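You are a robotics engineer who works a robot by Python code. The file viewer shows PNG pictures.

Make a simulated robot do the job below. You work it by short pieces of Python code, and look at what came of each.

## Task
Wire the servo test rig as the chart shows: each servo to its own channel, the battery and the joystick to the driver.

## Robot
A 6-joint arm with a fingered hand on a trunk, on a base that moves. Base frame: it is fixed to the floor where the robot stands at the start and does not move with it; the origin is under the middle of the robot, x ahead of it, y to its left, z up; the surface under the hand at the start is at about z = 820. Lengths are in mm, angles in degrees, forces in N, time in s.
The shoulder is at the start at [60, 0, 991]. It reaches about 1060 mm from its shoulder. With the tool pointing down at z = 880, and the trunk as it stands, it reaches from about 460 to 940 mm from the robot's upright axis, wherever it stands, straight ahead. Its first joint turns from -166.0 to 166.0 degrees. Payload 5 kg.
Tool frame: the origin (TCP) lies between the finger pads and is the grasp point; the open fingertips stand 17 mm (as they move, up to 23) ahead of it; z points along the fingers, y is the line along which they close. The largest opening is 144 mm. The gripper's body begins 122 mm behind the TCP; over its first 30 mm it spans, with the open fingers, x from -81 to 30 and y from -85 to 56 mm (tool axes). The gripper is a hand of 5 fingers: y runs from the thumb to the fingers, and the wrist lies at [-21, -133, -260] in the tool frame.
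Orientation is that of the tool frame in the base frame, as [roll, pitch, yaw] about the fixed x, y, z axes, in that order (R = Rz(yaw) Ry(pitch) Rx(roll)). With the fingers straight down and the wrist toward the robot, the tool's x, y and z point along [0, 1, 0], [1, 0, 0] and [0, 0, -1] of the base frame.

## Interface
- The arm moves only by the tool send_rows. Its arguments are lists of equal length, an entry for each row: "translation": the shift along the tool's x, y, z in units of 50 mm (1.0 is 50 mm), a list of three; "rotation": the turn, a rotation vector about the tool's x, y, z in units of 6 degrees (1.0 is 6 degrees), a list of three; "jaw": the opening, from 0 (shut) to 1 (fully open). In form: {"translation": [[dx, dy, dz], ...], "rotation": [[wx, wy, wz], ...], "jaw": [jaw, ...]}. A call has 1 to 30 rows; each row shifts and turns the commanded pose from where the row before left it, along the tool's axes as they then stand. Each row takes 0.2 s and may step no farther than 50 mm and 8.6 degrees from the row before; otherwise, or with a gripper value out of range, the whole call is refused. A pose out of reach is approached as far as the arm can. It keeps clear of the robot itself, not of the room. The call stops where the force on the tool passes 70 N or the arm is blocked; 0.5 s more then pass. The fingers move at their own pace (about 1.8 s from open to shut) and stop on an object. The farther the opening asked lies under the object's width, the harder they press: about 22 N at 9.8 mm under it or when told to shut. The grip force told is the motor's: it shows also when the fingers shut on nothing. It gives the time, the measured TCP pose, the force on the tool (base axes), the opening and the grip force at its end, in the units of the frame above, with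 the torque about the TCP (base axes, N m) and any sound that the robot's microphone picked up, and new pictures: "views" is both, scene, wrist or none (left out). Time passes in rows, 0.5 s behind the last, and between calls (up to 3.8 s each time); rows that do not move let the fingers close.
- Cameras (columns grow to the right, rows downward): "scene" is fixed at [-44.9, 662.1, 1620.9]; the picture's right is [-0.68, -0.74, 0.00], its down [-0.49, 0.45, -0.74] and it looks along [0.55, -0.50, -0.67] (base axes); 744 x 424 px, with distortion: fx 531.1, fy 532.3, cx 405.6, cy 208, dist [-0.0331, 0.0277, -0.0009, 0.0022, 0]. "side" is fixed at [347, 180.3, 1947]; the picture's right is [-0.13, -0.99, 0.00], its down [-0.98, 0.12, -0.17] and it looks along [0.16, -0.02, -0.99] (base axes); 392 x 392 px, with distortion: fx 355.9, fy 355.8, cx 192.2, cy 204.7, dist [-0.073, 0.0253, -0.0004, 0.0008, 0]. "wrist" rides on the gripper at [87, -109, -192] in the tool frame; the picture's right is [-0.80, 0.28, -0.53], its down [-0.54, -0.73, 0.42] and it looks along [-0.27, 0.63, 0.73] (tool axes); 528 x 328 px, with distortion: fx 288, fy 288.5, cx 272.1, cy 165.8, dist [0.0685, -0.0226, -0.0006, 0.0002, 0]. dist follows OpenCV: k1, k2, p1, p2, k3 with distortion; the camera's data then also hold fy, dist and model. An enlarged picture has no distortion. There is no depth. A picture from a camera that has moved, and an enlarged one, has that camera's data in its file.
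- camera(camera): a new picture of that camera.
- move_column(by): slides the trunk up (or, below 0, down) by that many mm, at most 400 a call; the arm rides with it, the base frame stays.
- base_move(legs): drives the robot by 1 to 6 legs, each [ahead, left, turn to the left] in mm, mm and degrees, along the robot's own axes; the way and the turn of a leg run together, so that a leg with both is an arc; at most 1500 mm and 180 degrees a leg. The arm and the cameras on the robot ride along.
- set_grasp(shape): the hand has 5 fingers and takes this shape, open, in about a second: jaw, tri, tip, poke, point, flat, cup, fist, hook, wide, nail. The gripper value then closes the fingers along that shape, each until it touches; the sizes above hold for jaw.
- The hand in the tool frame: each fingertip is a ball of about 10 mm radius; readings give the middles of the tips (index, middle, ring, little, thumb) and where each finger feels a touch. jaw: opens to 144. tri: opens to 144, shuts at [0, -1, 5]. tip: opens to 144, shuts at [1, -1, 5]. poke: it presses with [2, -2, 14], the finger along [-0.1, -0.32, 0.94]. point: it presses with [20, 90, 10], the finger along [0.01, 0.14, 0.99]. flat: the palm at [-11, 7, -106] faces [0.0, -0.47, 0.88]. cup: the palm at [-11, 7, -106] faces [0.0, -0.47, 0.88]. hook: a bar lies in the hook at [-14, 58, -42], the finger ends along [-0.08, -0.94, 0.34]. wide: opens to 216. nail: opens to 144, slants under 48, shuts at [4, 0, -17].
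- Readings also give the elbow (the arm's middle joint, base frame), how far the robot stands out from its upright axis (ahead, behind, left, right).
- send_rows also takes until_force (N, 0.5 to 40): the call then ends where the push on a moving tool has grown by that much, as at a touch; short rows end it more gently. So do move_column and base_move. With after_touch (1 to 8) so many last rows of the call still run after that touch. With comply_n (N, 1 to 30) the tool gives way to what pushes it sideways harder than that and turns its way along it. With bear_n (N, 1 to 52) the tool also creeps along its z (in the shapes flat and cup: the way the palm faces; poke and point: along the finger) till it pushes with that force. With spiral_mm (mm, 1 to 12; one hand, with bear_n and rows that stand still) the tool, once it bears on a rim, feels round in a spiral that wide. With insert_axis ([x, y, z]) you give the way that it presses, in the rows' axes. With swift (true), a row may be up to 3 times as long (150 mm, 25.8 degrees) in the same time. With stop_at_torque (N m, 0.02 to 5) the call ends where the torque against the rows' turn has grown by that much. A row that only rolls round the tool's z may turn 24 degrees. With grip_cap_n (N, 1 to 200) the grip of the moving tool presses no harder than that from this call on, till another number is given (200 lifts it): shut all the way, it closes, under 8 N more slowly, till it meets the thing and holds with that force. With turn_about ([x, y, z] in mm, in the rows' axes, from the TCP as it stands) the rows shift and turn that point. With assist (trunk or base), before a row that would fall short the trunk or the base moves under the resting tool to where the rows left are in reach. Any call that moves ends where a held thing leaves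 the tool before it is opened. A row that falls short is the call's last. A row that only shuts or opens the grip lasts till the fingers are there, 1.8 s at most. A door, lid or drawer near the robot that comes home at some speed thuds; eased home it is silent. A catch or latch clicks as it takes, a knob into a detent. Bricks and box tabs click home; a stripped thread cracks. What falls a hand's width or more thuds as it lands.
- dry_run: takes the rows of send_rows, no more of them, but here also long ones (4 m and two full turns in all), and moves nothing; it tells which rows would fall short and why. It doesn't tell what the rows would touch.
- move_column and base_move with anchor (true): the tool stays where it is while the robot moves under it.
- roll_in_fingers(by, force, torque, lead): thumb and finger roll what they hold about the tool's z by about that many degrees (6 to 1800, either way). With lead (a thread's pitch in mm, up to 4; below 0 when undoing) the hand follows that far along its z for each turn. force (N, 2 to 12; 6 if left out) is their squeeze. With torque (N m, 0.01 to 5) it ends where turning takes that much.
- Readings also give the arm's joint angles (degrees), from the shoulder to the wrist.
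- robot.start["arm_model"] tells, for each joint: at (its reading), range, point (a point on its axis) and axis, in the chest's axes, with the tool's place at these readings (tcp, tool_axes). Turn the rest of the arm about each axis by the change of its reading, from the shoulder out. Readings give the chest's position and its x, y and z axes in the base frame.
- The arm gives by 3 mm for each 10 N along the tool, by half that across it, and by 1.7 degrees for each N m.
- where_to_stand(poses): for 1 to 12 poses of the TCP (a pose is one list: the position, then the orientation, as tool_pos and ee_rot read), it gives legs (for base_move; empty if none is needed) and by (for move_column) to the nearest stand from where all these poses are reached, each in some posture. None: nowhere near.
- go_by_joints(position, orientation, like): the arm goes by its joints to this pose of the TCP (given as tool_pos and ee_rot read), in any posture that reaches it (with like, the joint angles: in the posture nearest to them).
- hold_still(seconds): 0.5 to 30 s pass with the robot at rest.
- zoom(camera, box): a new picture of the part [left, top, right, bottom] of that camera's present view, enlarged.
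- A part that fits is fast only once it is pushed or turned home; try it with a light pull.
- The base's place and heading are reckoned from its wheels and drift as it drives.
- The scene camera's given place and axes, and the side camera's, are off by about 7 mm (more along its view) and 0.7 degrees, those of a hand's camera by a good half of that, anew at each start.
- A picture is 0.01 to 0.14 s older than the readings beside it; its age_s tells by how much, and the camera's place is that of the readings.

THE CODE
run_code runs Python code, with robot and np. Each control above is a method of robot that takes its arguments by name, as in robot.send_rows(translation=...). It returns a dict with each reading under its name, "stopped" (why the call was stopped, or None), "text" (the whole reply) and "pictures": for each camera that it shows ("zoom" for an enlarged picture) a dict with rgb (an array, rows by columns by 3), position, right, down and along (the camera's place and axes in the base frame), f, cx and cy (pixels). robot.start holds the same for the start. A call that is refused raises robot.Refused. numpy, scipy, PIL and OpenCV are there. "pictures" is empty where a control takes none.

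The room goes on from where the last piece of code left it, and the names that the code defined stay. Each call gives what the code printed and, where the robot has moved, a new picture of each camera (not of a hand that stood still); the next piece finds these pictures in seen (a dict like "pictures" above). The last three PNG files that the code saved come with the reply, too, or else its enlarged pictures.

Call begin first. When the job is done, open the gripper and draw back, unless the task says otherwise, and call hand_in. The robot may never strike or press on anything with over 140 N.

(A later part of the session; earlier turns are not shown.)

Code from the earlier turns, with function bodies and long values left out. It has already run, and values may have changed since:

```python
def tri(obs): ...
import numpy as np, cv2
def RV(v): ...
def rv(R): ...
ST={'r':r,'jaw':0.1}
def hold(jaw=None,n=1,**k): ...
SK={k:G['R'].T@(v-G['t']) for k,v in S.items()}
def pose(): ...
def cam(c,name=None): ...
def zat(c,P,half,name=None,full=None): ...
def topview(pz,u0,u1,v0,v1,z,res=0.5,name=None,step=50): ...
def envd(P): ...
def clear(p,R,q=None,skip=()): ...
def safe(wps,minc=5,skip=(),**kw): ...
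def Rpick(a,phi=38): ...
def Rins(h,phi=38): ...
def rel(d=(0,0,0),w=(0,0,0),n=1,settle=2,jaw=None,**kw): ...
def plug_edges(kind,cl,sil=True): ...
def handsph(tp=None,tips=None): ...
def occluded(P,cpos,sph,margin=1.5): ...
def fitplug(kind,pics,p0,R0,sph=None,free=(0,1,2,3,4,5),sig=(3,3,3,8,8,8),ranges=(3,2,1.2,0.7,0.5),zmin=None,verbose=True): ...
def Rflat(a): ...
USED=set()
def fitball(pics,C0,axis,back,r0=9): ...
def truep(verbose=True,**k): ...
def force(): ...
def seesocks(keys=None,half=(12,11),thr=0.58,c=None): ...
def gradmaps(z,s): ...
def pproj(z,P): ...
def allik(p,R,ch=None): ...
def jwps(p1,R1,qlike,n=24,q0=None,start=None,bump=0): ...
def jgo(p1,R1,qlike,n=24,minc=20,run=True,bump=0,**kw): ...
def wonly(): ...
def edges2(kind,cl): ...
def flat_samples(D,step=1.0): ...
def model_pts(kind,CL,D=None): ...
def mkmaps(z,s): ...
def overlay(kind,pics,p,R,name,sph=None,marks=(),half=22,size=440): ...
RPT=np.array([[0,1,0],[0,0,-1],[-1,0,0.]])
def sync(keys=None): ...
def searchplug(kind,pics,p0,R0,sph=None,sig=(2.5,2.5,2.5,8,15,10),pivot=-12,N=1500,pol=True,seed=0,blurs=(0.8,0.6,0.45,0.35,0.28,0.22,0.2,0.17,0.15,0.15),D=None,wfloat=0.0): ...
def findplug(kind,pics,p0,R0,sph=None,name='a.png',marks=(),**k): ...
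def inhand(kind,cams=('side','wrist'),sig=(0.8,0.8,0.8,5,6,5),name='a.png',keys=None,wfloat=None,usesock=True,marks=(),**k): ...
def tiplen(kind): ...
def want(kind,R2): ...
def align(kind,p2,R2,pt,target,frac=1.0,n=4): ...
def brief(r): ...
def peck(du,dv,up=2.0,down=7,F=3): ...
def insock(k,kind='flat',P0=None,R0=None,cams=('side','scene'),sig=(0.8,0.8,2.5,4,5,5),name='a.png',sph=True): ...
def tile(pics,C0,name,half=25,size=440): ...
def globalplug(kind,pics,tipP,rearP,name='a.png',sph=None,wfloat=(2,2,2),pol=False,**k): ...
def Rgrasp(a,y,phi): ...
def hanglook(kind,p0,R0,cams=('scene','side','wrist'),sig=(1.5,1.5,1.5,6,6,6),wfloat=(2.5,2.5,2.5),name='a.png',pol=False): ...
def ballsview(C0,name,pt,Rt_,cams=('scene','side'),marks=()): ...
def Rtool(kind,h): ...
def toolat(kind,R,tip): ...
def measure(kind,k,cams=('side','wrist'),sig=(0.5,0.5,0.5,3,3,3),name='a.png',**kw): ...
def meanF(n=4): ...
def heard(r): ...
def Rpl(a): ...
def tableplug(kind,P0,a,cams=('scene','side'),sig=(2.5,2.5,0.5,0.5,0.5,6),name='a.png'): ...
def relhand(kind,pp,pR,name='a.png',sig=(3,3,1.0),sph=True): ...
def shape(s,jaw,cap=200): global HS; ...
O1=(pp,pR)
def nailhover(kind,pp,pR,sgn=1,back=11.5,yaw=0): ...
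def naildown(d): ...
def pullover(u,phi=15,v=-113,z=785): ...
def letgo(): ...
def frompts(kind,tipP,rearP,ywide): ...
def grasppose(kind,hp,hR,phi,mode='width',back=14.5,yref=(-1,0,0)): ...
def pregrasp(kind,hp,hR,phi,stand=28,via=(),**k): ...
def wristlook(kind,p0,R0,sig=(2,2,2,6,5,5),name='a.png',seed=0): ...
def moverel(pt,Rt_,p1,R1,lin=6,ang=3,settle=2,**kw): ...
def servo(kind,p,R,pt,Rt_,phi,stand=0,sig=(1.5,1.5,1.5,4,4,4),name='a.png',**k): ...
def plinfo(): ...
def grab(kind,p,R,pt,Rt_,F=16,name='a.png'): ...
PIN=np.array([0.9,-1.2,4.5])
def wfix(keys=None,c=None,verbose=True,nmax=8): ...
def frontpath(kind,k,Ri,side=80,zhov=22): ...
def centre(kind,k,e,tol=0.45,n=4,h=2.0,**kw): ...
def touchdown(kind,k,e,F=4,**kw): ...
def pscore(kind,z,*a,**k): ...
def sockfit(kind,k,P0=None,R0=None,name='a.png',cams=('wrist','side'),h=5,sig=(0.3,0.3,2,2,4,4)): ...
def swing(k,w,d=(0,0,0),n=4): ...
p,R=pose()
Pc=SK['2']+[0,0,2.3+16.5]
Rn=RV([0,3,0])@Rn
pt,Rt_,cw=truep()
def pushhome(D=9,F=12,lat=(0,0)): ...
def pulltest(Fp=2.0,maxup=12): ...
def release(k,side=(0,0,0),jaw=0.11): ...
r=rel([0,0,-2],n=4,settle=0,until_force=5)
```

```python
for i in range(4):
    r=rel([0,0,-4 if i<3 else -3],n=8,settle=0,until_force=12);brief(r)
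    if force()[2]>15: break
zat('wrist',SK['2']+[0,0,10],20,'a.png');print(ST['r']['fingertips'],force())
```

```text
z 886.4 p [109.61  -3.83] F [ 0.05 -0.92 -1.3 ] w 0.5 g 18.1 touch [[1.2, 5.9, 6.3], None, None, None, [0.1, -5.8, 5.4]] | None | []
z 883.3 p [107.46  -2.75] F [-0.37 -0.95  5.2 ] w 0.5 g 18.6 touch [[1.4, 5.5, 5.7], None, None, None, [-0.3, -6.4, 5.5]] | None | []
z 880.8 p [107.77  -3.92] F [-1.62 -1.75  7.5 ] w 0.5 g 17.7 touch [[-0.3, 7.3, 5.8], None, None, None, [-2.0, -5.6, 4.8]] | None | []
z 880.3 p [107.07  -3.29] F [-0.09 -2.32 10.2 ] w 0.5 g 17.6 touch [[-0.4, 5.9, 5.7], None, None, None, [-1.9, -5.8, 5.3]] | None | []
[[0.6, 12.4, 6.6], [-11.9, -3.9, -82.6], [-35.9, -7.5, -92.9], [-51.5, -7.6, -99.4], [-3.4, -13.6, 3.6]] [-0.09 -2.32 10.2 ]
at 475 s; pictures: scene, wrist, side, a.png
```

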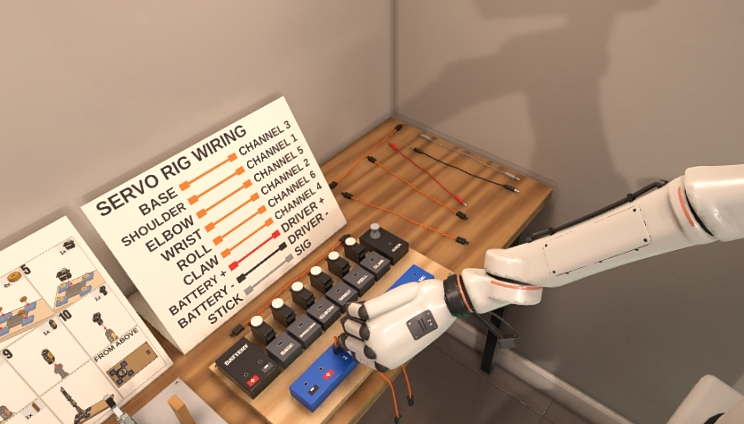

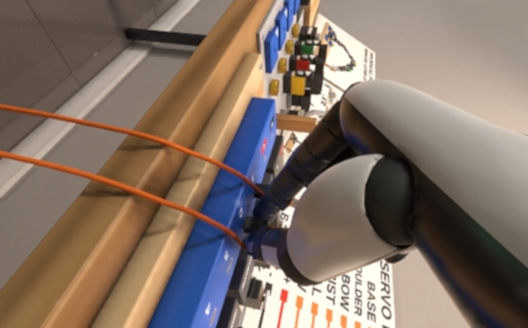

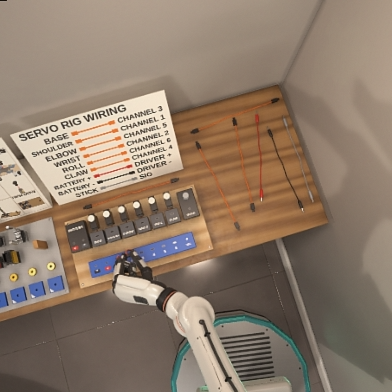

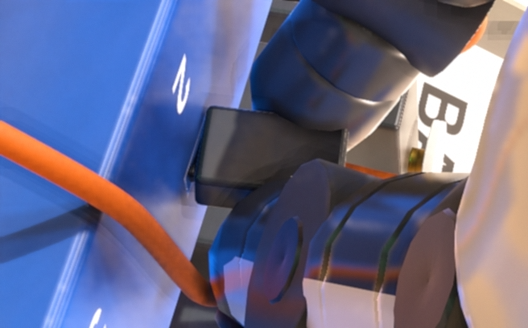

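```python
for i in range(3):
    r=rel([1.2,-0.3,-0.3],n=2,settle=1);brief(r)
zat('wrist',SK['2']+[0,0,10],20,'b.png');print(ST['r']['fingertips'],force())
p2,R2_=sockfit('flat','2',h=0.5)
```

```text
z 880.6 p [107.4   -3.75] F [-3.42 -0.43  9.9 ] w 0.5 g 18.3 touch [[-0.6, 6.1, 5.9], None, None, None, [-2.1, -4.5, 4.9]] | None | []
z 880.7 p [107.74  -3.51] F [-3.37 -0.74  8.8 ] w 0.5 g 17.8 touch [[0.6, 5.8, 5.8], None, None, None, [-2.7, -4.6, 5.1]] | None | []
z 880.3 p [110.16  -4.22] F [-5.21 -0.83 10.8 ] w 0.3 g 18.5 touch [[1.1, 6.5, 7.6], None, None, None, [-1.7, -4.2, 5.6]] | None | []
[[1.7, 13.0, 7.0], [-11.9, -3.9, -82.6], [-35.9, -7.5, -92.9], [-51.5, -7.6, -99.4], [-1.8, -12.9, 3.4]] [-5.21 -0.83 10.8 ]
plug [109.     0.01 863.98] d [-0.28  0.    1.06] hand off [0. 0. 0.] score 0.27 axis [-0.02 -0.09 -1.  ] wide [ 1.    0.07 -0.03]
== shoulder height 1.56 lean of top (u,v) deg [1.3  5.24] F [-5.21 -0.83 10.8 ] n 5
at 477 s; pictures: scene, wrist, side, b.png, a.png
```

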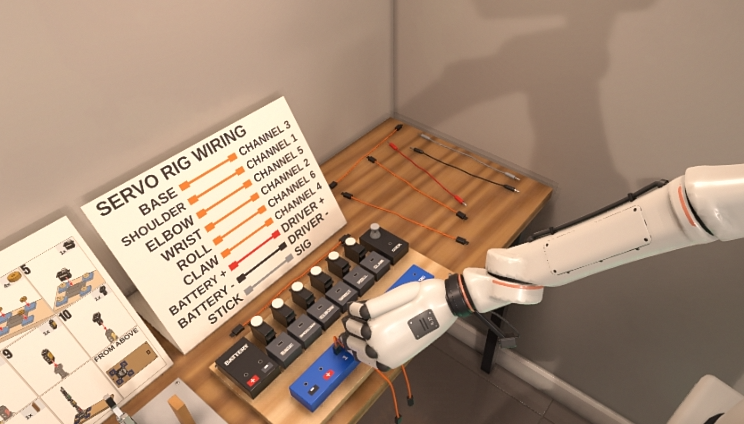

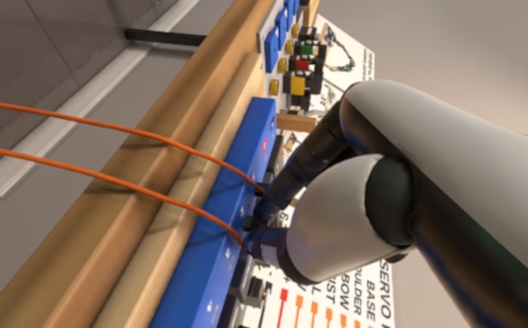

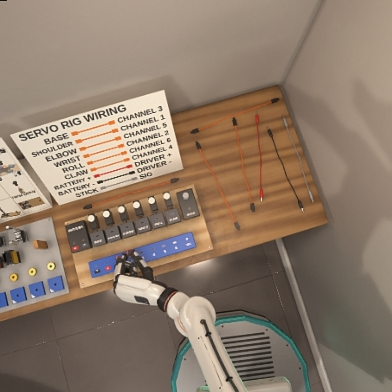

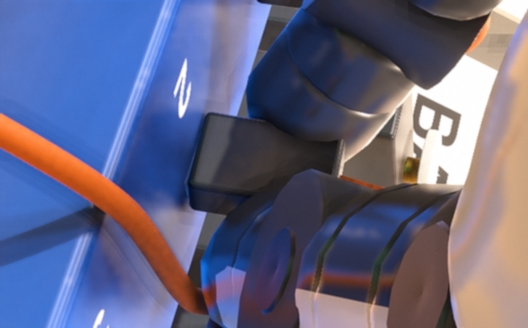

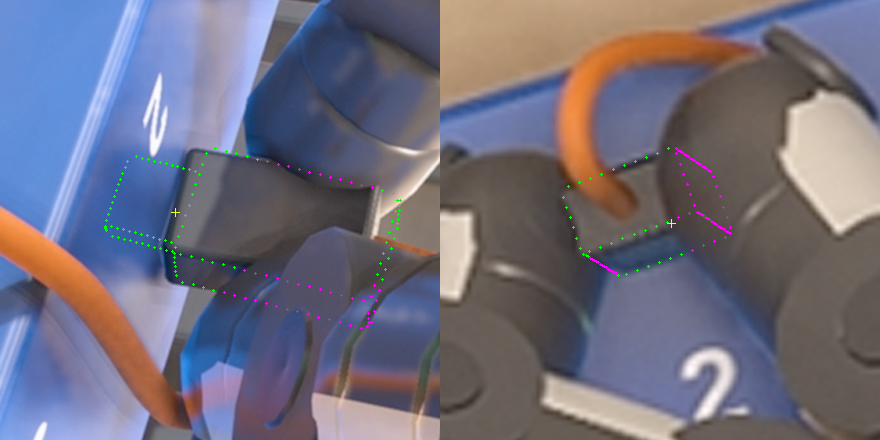

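```python
for i in range(3):
    r=rel([-0.4,-1.0,0],n=2,settle=1);brief(r)
zat('wrist',SK['2']+[0,0,10],20,'b.png');z=zat('side',SK['2']+[0,0,10],20);overlay('flat',[truep()[2](zat('wrist',SK['2']+[0,0,10],20)),z],SK['2'],RPT,'a.png')
```

```text
z 880.2 p [110.38  -4.67] F [-3.8  -0.87  9.4 ] w 0.3 g 17.7 touch [[1.1, 5.5, 7.1], None, None, None, [-2.4, -5.4, 5.5]] | None | []
z 880.6 p [109.27  -4.07] F [-3.48  1.   10.2 ] w 0.3 g 18.0 touch [[1.1, 5.9, 7.2], None, None, None, [-1.7, -5.4, 5.2]] | None | []
z 879.0 p [110.79  -5.85] F [-1.62  1.8  10.2 ] w 0.3 g 18.2 touch [[0.8, 5.4, 8.1], None, None, None, [-1.7, -5.3, 5.4]] | None | []
wfix ['4', '3', 'D+', 'D-', 'ELBOW'] of 6 [-0.67 -2.26  1.13 -0.02 -0.12  0.01]
true [109.72  -4.89 879.87] minus reading [-1.07  0.96  0.86] [-0.07 -0.08 -0.03]
at 479 s; pictures: scene, wrist, side, b.png, a.png
```

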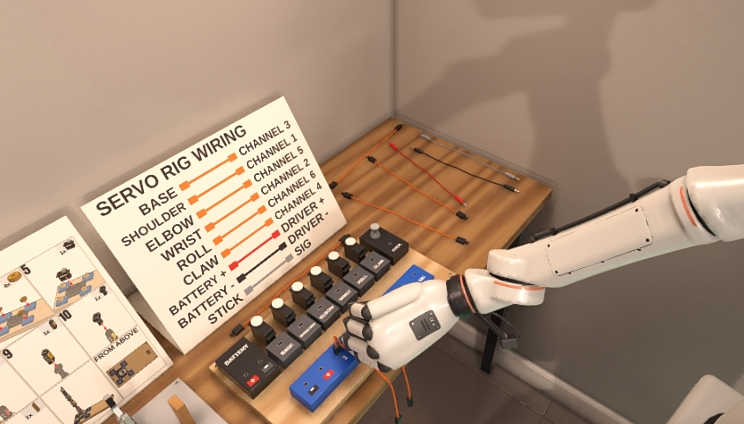

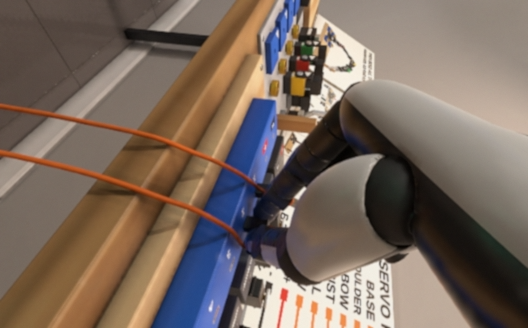

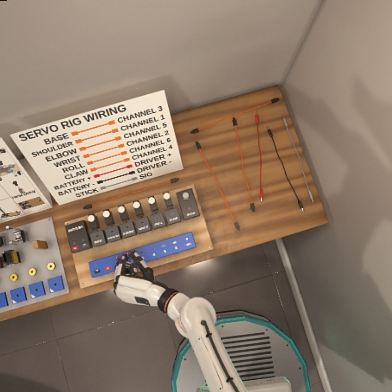

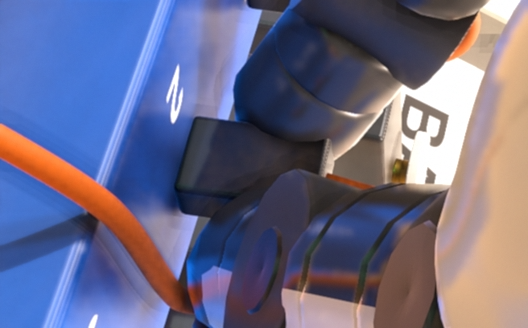

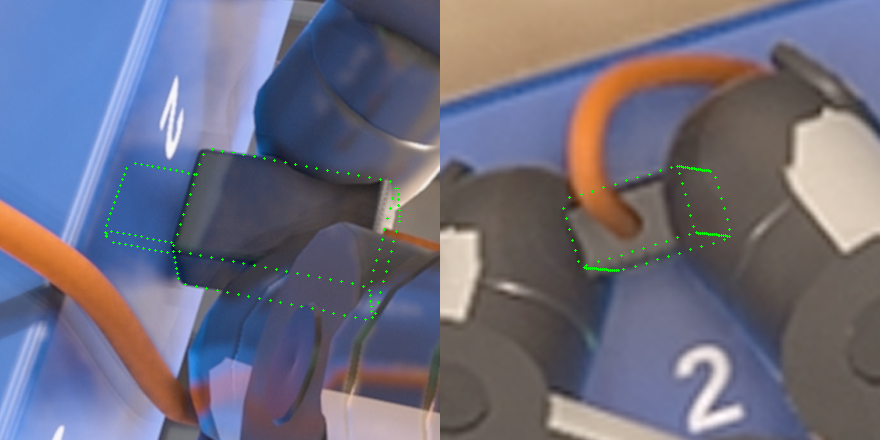

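```python
print(ST['r']['text'])
ok=pulltest(maxup=14)
overlay('flat',[truep()[2](zat('wrist',SK['2']+[0,0,10],20)),zat('side',SK['2']+[0,0,10],20)],SK['2'],RPT,'a.png');print(force())
```

```text
time_s: 479.4
tool_pos: [387.4, 372.0, 880.5]
ee_rot: [174.0, 54.4, -175.3]
contact_force: [1.5, 1.9, 10.2]
moment: [0.09, -0.03, 0.02]
width: 0.3
gripper_force: 18.2
shape: tip
fingertips: [[1.7, 13.0, 7.0], [-11.9, -3.9, -82.6], [-35.9, -7.5, -92.9], [-51.5, -7.6, -99.4], [-2.0, -13.7, 4.9]]
touch: [[0.8, 5.4, 8.1], -, -, -, [-1.7, -5.3, 5.4]]
joint angles: [-21.9, 12.9, 0.0, 126.4, -47.1, -40.3, -16.1]
elbow: [-62.2, 87.9, 1329.0]
joints allow a turn about the tool's z of: [230.0, -70.0]
trunk travel left (down, up): [-400.0, 190.0]
robot x, y, heading: [-232.3, 48.6, -0.2]
stands out: [644.0, 319.0, 371.0, 319.0]
chest position: [-231.2, 45.9, 990.5]
chest axes: [[1.0, -0.0034, -0.0004], [0.0034, 1.0, -0.001], [0.0004, 0.001, 1.0]]
pull True [(3.0, np.float64(4.2)), (4.8, np.float64(3.1)), (6.2, np.float64(2.3)), (7.5, np.float64(0.9)), (8.3, np.float64(-1.0)), (8.9, np.float64(-2.2))]
wfix ['4', '3', 'D+', 'D-', 'ELBOW'] of 6 [-0.68 -1.18  0.59  0.04 -0.09 -0.04]
true [109.99  -5.16 881.38] minus reading [-0.28  0.8   0.27] [-0.14 -0.05 -0.02]
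[-2.61  1.97 -1.8 ]
at 487 s; pictures: scene, wrist, side, a.png
```

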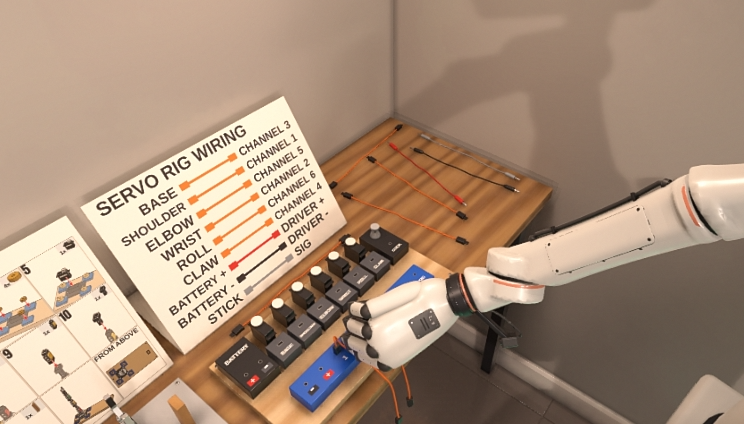

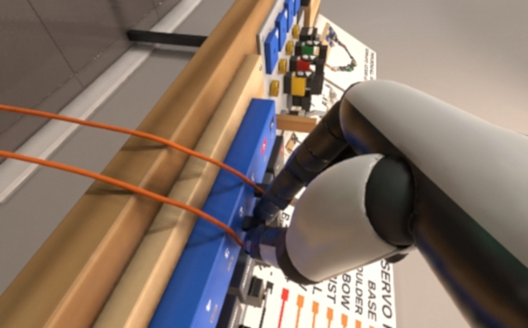

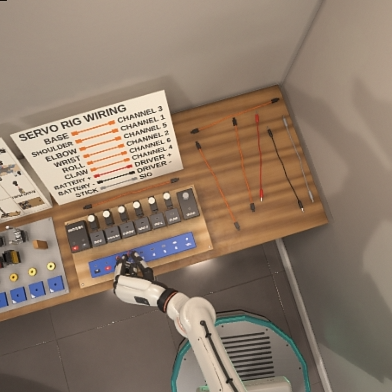

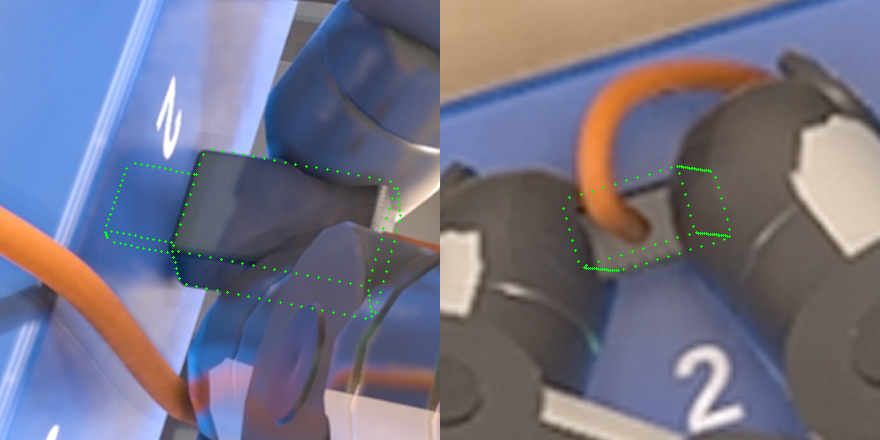

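```python
def setforce(Ft,n=8,gain=(0.35,0.35,0.35),tol=0.6,maxstep=1.5,verbose=True):
    log=[];H=[]
    for i in range(n):
        F=meanF(4);H+=heard(ST['r']);log.append(F.round(1).tolist());e=F-np.array(Ft)
        if (abs(e)<tol).all(): break
        r=rel(np.clip(e*np.array(gain),-maxstep,maxstep)*(abs(e)>tol*0.6),settle=0);H+=heard(r)
    if verbose: print('setforce',Ft,log,H)
    return F,H
def seatview(k,kind='flat',name='a.png',cams=('wrist','side')):
    cw=truep(verbose=False)[2];C0=SK[k]+[0,0,10]
    pics=[cw(zat(c,C0,20)) if c=='wrist' else zat(c,C0,20) for c in cams];overlay(kind,[z for z in pics if z is not None],SK[k],RPT,name);return cw.n
setforce([0,0,0]);seatview('2',name='b.png')
setforce([0,0,-3.5],n=6,maxstep=0.9);seatview('2')
```

```text
setforce [0, 0, 0] [[-2.9, 2.6, -1.7], [-0.1, 2.2, 0.1], [0.4, 1.0, 0.7], [-0.3, 1.7, 2.7], [-2.1, 1.1, 2.4], [-0.5, 0.5, 0.9], [0.6, 0.6, -1.5], [-0.9, -0.8, -0.4]] []
setforce [0, 0, -3.5] [[-0.2, -0.5, 0.1], [-0.8, 0.5, -2.1], [-1.1, 0.5, -2.3], [-0.2, -0.2, -2.9]] []
at 503 s; pictures: scene, wrist, side, b.png, a.png
```

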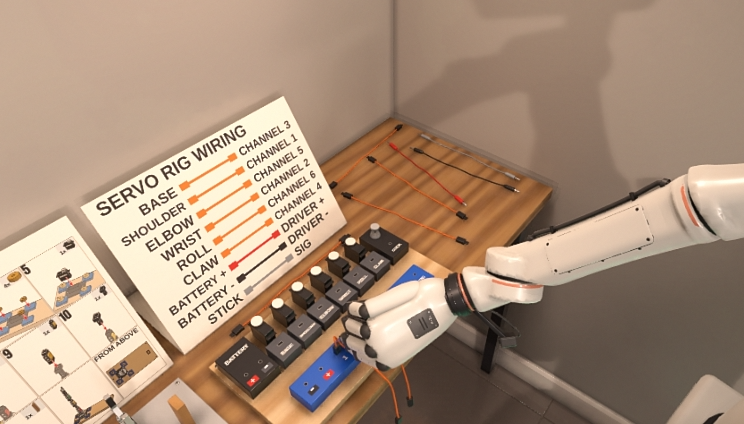

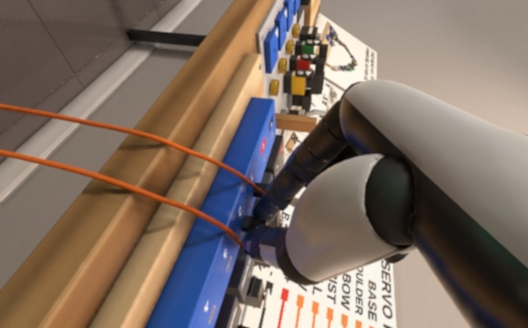

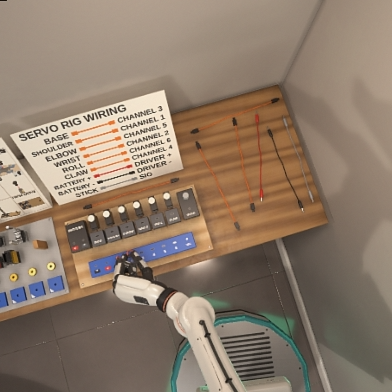

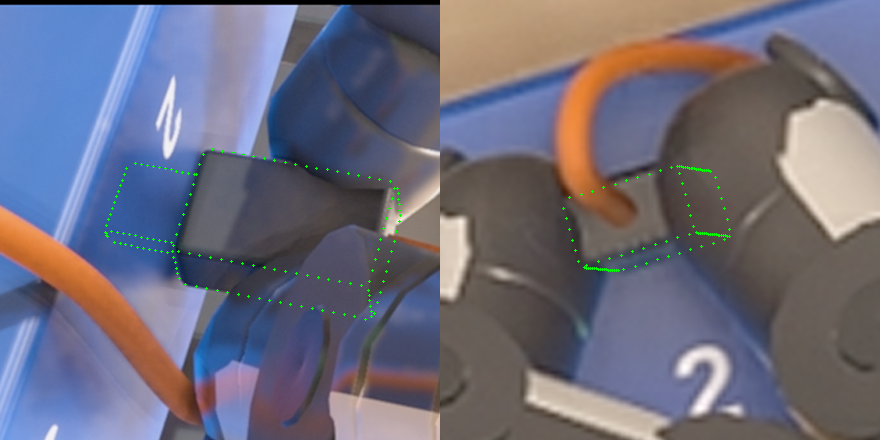

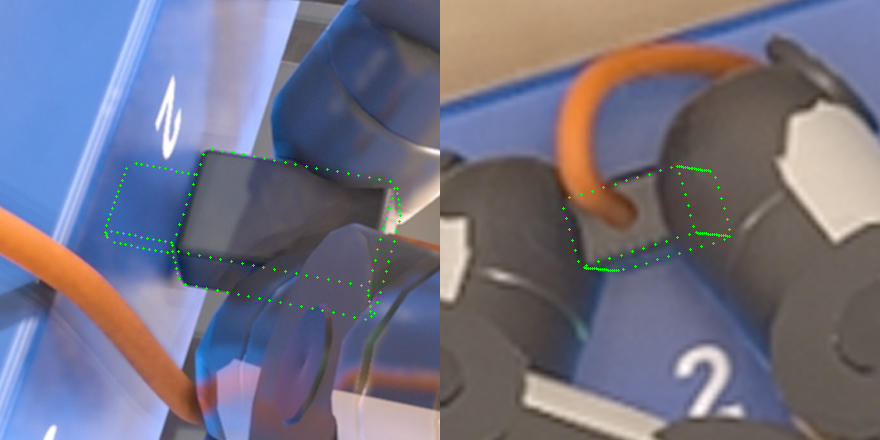

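```python
rel([0,0,-1.5],settle=0);release('2',side=(2,0,0))
r=safe([([200,-60,1020],pose()[1])],lin=20)
zat('side',[130,-60,830],100,'b.png');zat('scene',[130,-60,820],120,'c.png');seatview('2',cams=('wrist','side','scene'))
```

```text
z 902.0 p [111.99 -21.99] F [0.1  0.59 0.1 ] w 15.9 g 0.1 touch None | None | []
z 959.2 p [111.25 -39.41] F [0.36 0.34 1.  ] w 15.9 g 0.1 touch None | None | []
check: worst (95.4, 'driver', 'h8', [129.0, -44.0, 971.0]) maxjstep 5.1 ikerr 0.0 qend [ -9. -11.   0. 129. -85. -46.  24.] min|J6| 35.0
t 511.3 p [ 201.09  -59.3  1020.71] x [-0.05 -0.59 -0.81] z [-0.03  0.81 -0.59] F [-0.15  0.33  0.3 ] w 15.9 g 0.0 q [-9.2, -10.4, 0.0, 128.9, -84.8, -46.2, 23.9]
at 511 s; pictures: scene, wrist, side, b.png, c.png, a.png
```

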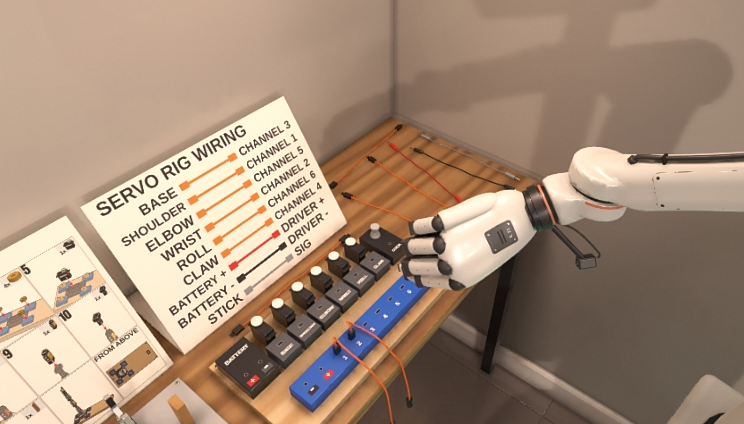

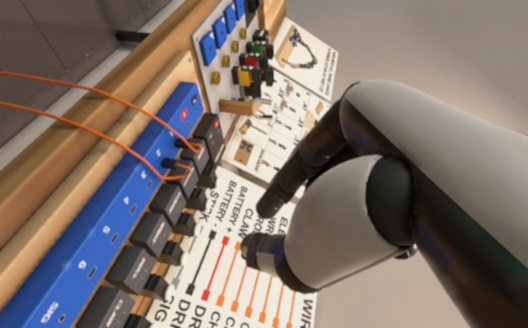

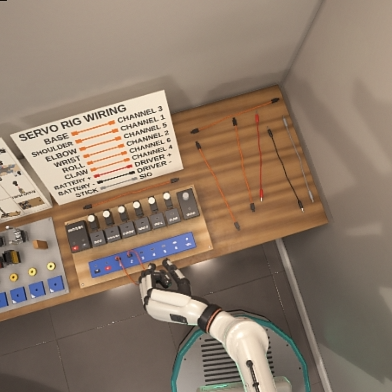

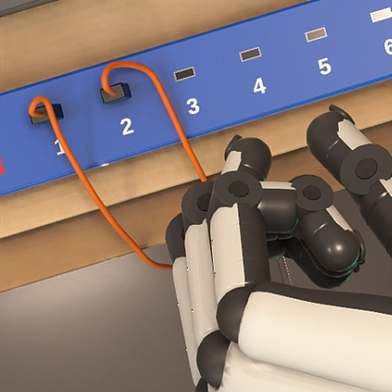

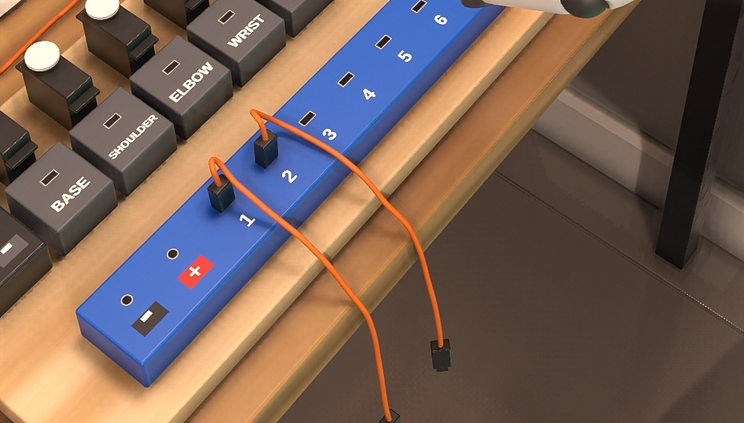

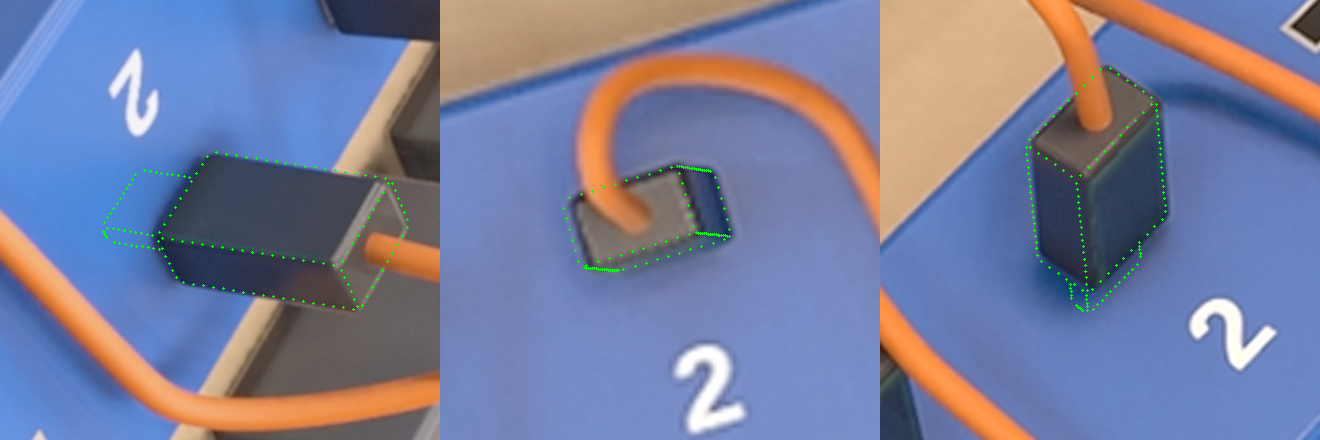

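```python
import inspect
c=cam('scene','a.png');s=cam('side','b.png')
z=zat('side',[400,100,820],380)
topview(z,-120,760,-200,400,821,res=0.8,name='c.png')
```

```text
at 511 s; pictures: a.png, b.png, c.png
```

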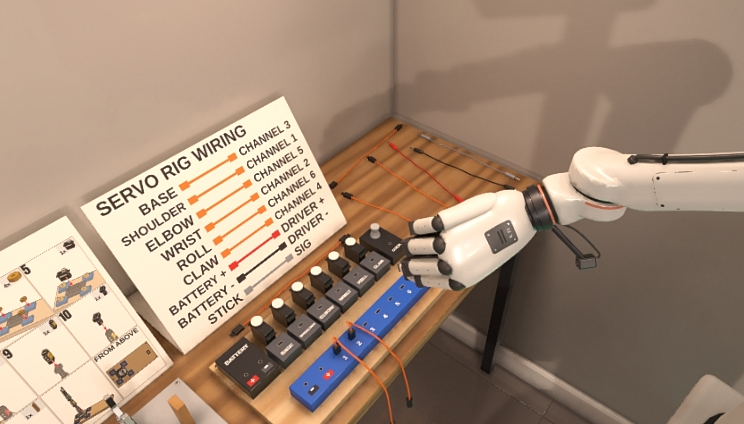

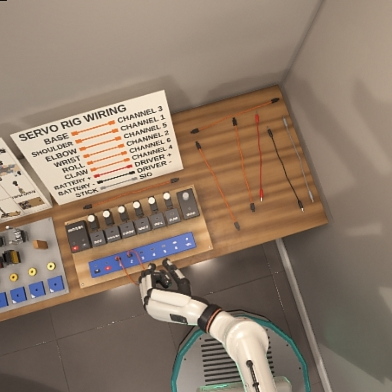

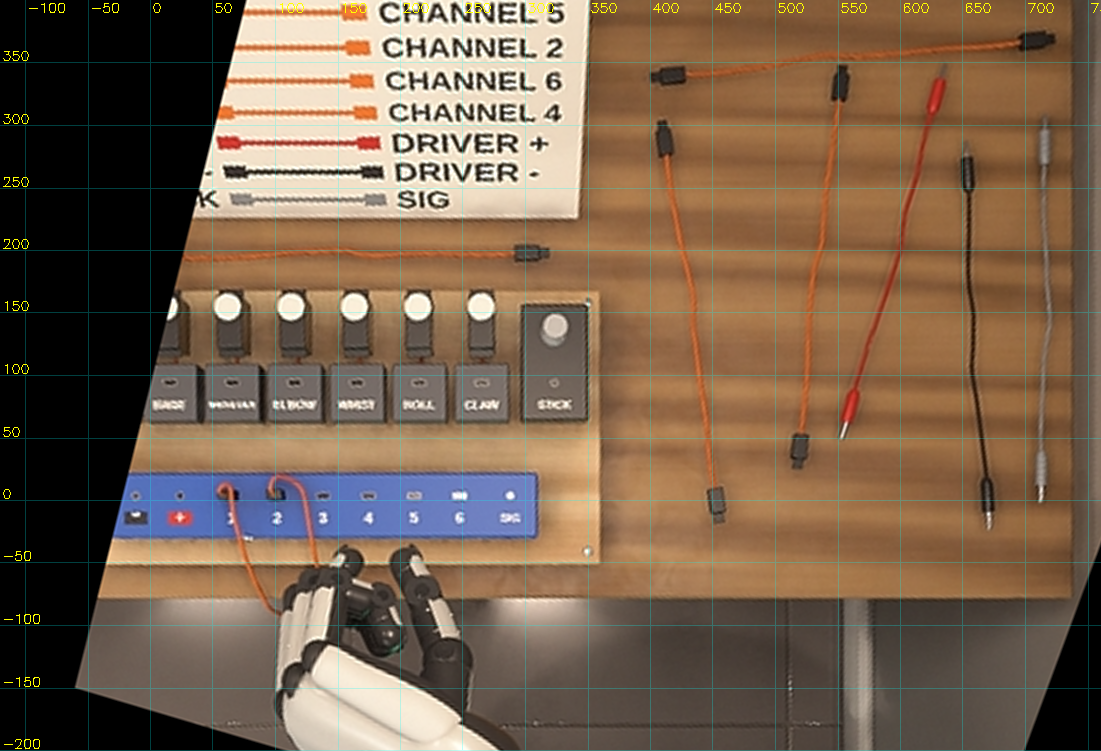

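```python
print(O1)
pp,pR=tableplug('flat',[454.6,-11.05],[0.13,-0.99],name='b.png')
Rn=Rpick(pR[:,0]*[1,1,0],0)
shape('nail',0.16)
r=safe([([330,-60,1030],RV(rv(Rn@pose()[1].T)*0.5)@pose()[1]),([453,0,930],Rn)])
d=nailhover('flat',pp,pR)
zat('scene',pp+[20,10,10],70,'c.png')
```

```text
(array([454.6 , -11.05, 822.79]), array([[ 0.13,  0.99,  0.  ],
       [-0.99,  0.13,  0.01],
       [ 0.01, -0.  ,  1.  ]]))
plug [454.36 -10.98 823.26] d [-0.24  0.07  0.46] hand off [0. 0. 0.] score 0.52 axis [ 0.13 -0.99  0.02] wide [ 0.99  0.13 -0.01]
check: worst (90.8, 'wallR', 'h37', [453.0, 0.0, 930.0]) maxjstep 11.2 ikerr 0.0 qend [  11.   46.    0.   52. -104. -124.  106.] min|J6| 52.0
t 519.3 p [456.12  -3.39 930.21] x [ 0.12 -0.99 -0.  ] z [ 0.01  0.   -1.  ] F [ 0.77 -0.23  0.7 ] w 23.6 g 0.1 q [10.9, 44.7, 0.0, 53.7, -105.1, -122.7, 104.6] 
check: worst (7.8, 'table', 'h10', [452.0, 4.0, 824.0]) maxjstep 2.9 ikerr 0.0 qend [  11.   50.    0.   60. -113. -109.   91.] min|J6| 109.0
t 521.4 p [448.36   4.02 823.71] x [ 0.13 -0.99  0.  ] z [-0. -0. -1.] F [ 0.54  0.21 -0.3 ] w 23.6 g 0.0 q [10.2, 50.2, 0.0, 59.4, -112.5, -109.3, 91.9] 
plug [454.14 -11.33 822.23] d [-0.22 -0.35 -1.02] hand off [0. 0. 0.] score 0.27 axis [ 0.13 -0.99  0.01] wide [ 0.99  0.13 -0.  ]
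true tool [448.77   5.07 824.05] minus reading [0.41 1.05 0.34]
to go [ 3.14 -1.22 -9.27]
at 521 s; pictures: scene, wrist, side, b.png, a.png, c.png
```

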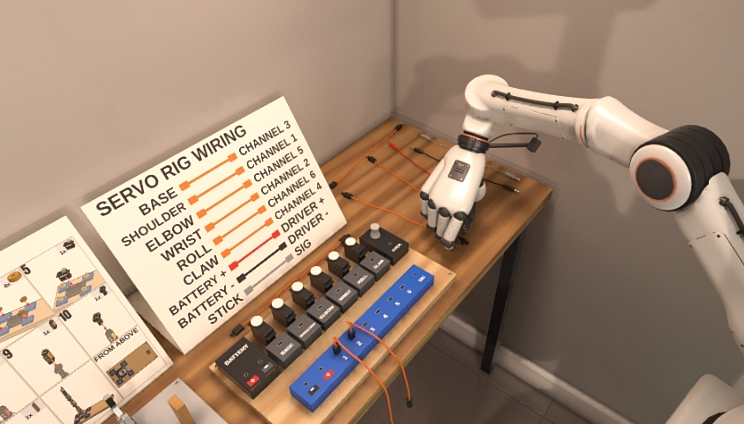

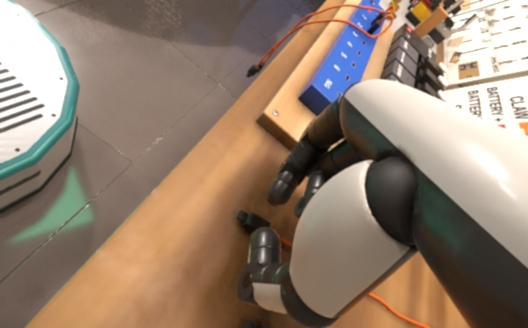

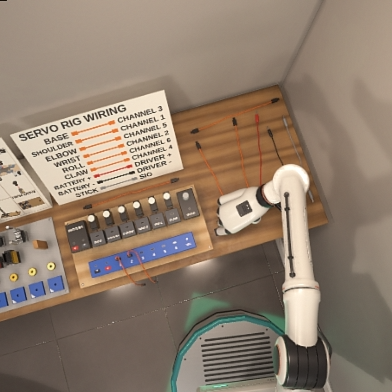

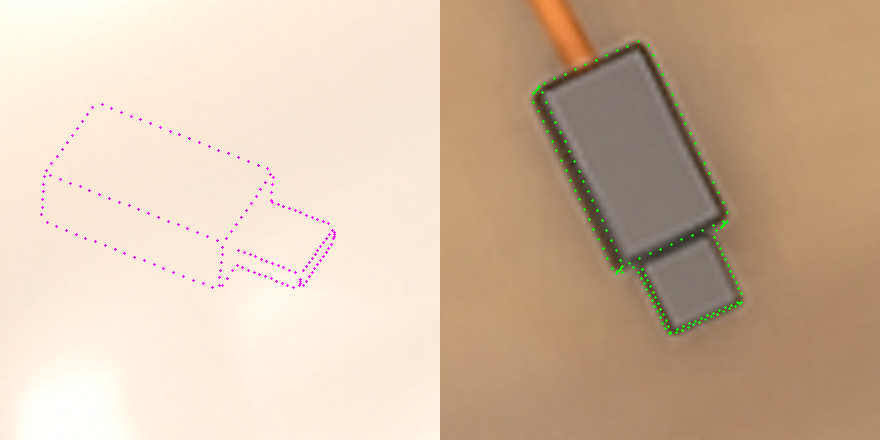

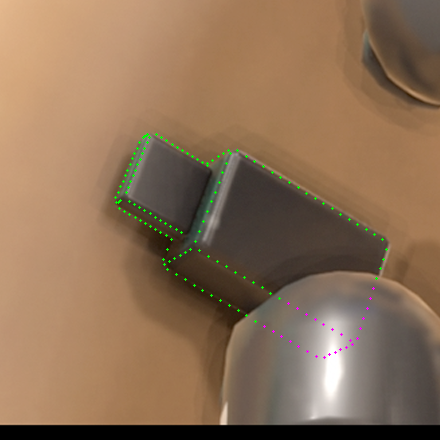

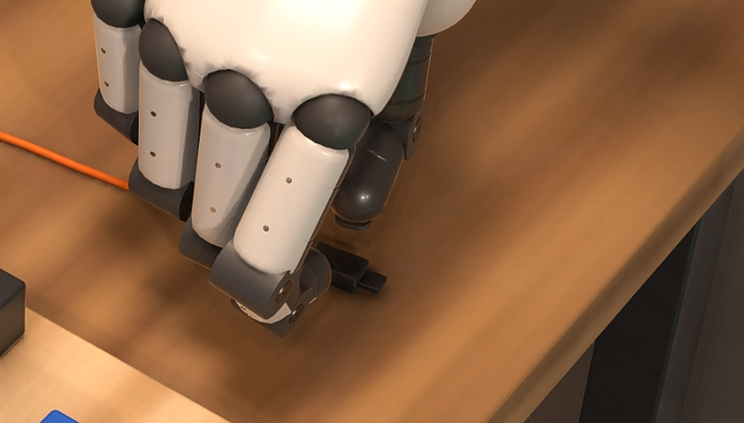

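```python
r=naildown(d)
zat('wrist',pose()[0]+[0,-5,10],35,'a.png');zat('scene',pose()[0]+[20,10,10],70,'b.png')
```

```text
z 813.4 p [452.85   4.78] F [-0.79  0.74  1.6 ] w 23.2 g 0.0 touch [[9.3, 16.1, -5.3], None, None, None, None] | stopped in row 10: the force on the tool changed by as much as was asked; the commanded pose now lies on the row's line, as far along as the tool got | []
z 812.6 p [452.16   6.11] F [0.2  1.18 4.3 ] w 7.9 g 5.0 touch [[5.1, 4.8, -11.2], None, None, None, [2.3, -7.8, -13.7]] | None | ['mean force: [-0.39, 0.41, 2.04]']
z 826.5 p [452.62   4.61] F [-0.72  0.53 -0.1 ] w 7.1 g 4.7 touch [[-1.5, 4.0, -7.6], None, None, None, [-2.0, -8.0, -7.8]] | None | ['mean force: [-0.57, 0.34, 0.42]']
at 528 s; pictures: scene, wrist, side, a.png, b.png
```

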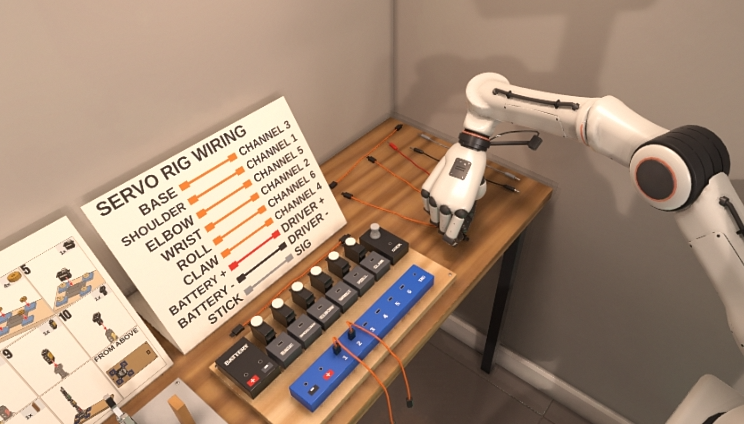

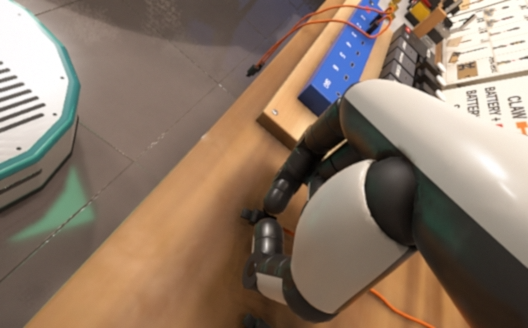

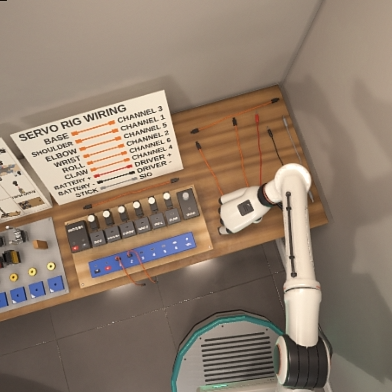

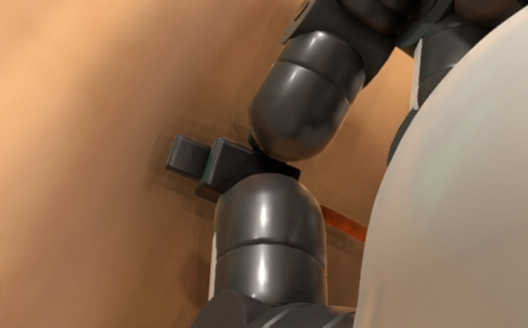

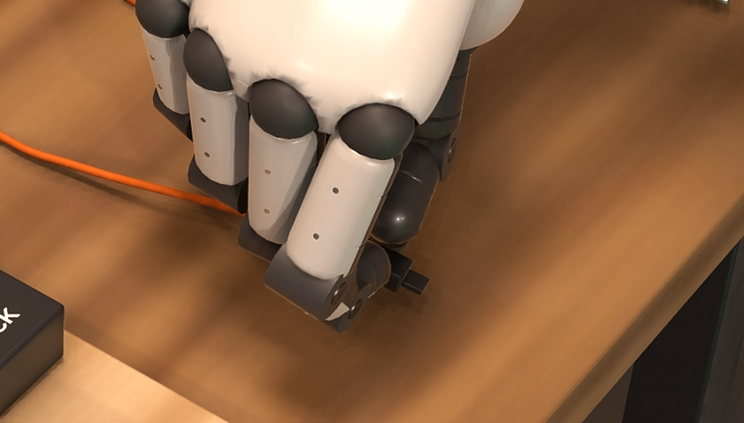

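```python
r=pullover(470)
if r and not r['stopped']:
    letgo()
    C0=np.array([467,-118,776.]);pics=[zat(c,C0,35) for c in('scene','side','wrist')]
    pxf=tile(pics,C0,'a.png',half=30)
```

```text
check: worst (11.6, 'table', 'h10', [458.0, -19.0, 828.0]) maxjstep 10.2 ikerr 0.0 qend [ 36.  34.   0. 132. -59. -92. -39.] min|J6| 70.0
t 533.8 p [ 469.14 -103.1   785.81] x [-0.   -0.26 -0.97] z [-0.    0.97 -0.26] F [ 0.02  0.1  -0.2 ] w 6.5 g 5.4 q [35.3, 34.1, 0.0, 131.5, -58.9, -92.0, -38.8]
at 543 s; pictures: scene, wrist, side, a.png
```

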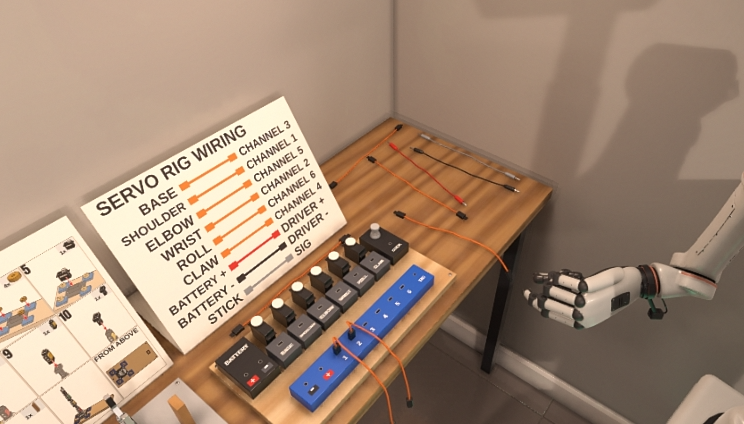

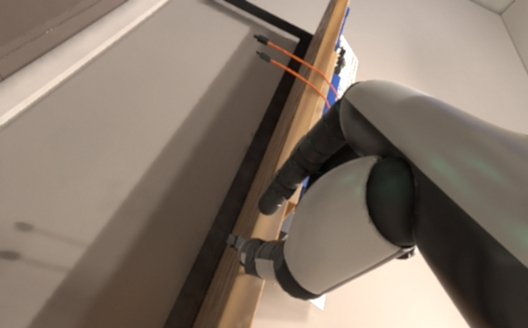

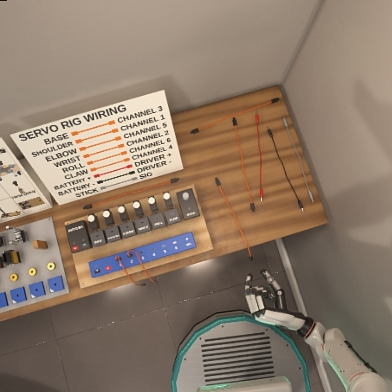

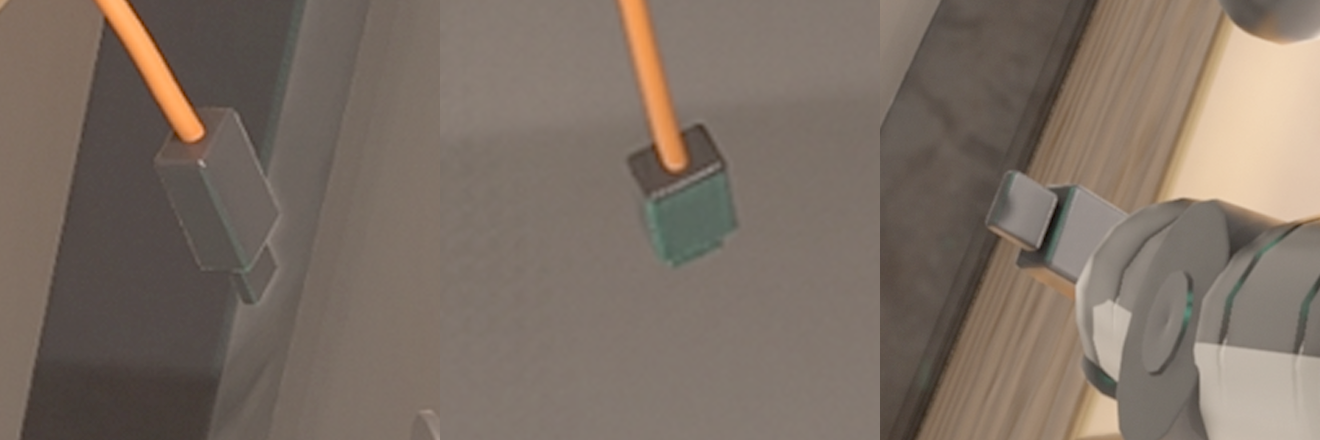

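```python
rear=tri([pxf(192,137),pxf(676,163)]);tip=tri([pxf(262,283),pxf(697,256)]);print(rear,tip)
rear=rear[0] if isinstance(rear,tuple) else rear;tip=tip[0] if isinstance(tip,tuple) else tip
hp,hR=frompts('flat',tip,rear,[1,0,0])
hp,hR=findplug('flat',pics,hp,hR,handsph(),sig=(1,1,1,6,4,4),wfloat=np.array([2.5,2.5,2.5]),pol=False,name='a.png')
for phi in (30,34,38): 
    pg,Rg_=grasppose('flat',hp,hR,phi);print(phi,clear(pg,Rg_)[:2])
```

```text
(array([ 469.94, -110.81,  785.34]), [0.27, 0.27]) (array([ 472.21, -124.27,  762.39]), [0.35, 0.35])
plug [ 471.52 -119.95  768.2 ] d [-0.03  0.39 -0.9 ] hand off [ 0.29 -0.28 -0.8 ] score 0.26 axis [ 0.07 -0.48 -0.87] wide [1.   0.09 0.03]
30 [(21.2, 'table', 'h8'), (66.5, 'wallR', 'h37')]
34 [(21.2, 'table', 'h8'), (68.3, 'wallR', 'h37')]
38 [(21.1, 'table', 'h8'), (70.1, 'wallR', 'h37')]
at 543 s; pictures: a.png
```

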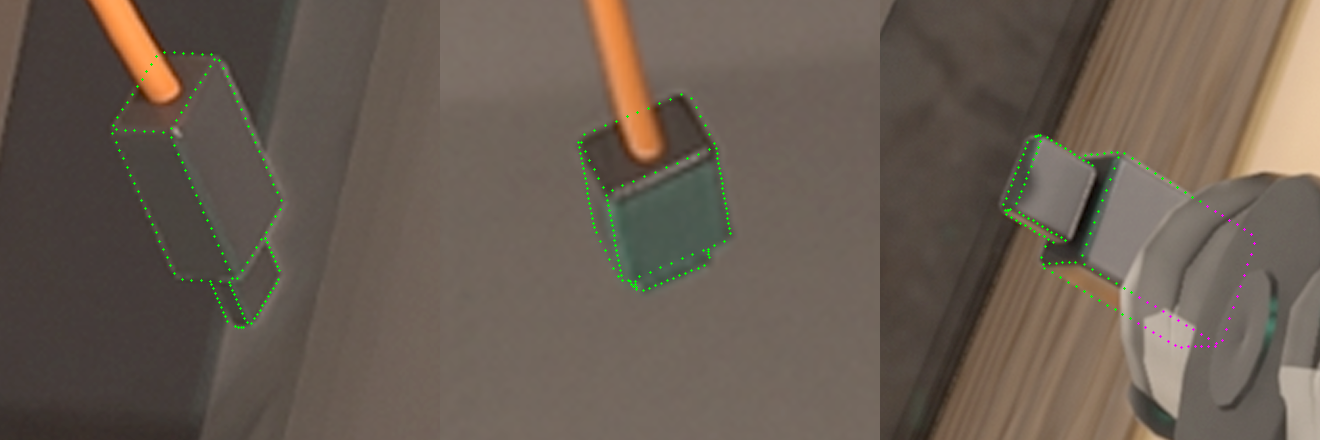

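```python
pg,Rg_=pregrasp('flat',hp,hR,34)
p,R,pt,Rt_=hanglook('flat',hp,hR,sig=(0.7,0.7,0.7,3,3,3),name='b.png')
p,R,pt,Rt_=servo('flat',p,R,pt,Rt_,34,stand=12,sig=(1.2,1.2,1.2,2,2,2),name='c.png')
```

```text
grasp clearance [(21.2, 'table', 'h8'), (68.3, 'wallR', 'h37')]
check: worst (31.4, 'table', 'h8', [470.0, -127.0, 810.0]) maxjstep 9.8 ikerr 0.0 qend [  24.   19.    0.  114. -110.  -75.   33.] min|J6| 74.0
t 545.8 p [ 467.83 -122.66  812.61] x [ 0.1  -0.89 -0.45] z [-0.01  0.45 -0.89] F [ 0.47 -0.79 -0.1 ] w 23.9 g 0.0 q [23.2, 19.1, 0.0, 114.0, -109.8, -75.2, 33.7] 
plug [ 471.42 -123.34  768.63] d [-0.09 -3.39  0.43] hand off [ 1.34 -2.93  0.2 ] score 0.55 axis [ 0.1  -0.51 -0.86] wide [0.99 0.03 0.1 ]
true tool [ 467.65 -126.22  811.29] minus reading [-0.18 -3.56 -1.32]
plug [ 470.27 -116.46  766.04] d [ 0.16  1.82 -1.33] hand off [0. 0. 0.] score 0.51 axis [ 0.11 -0.5  -0.86] wide [0.99 0.04 0.1 ]
== residual [-1.    0.1  13.97] [-0.11 -0.12 -0.9 ]
at 547 s; pictures: scene, wrist, side, b.png, c.png
```

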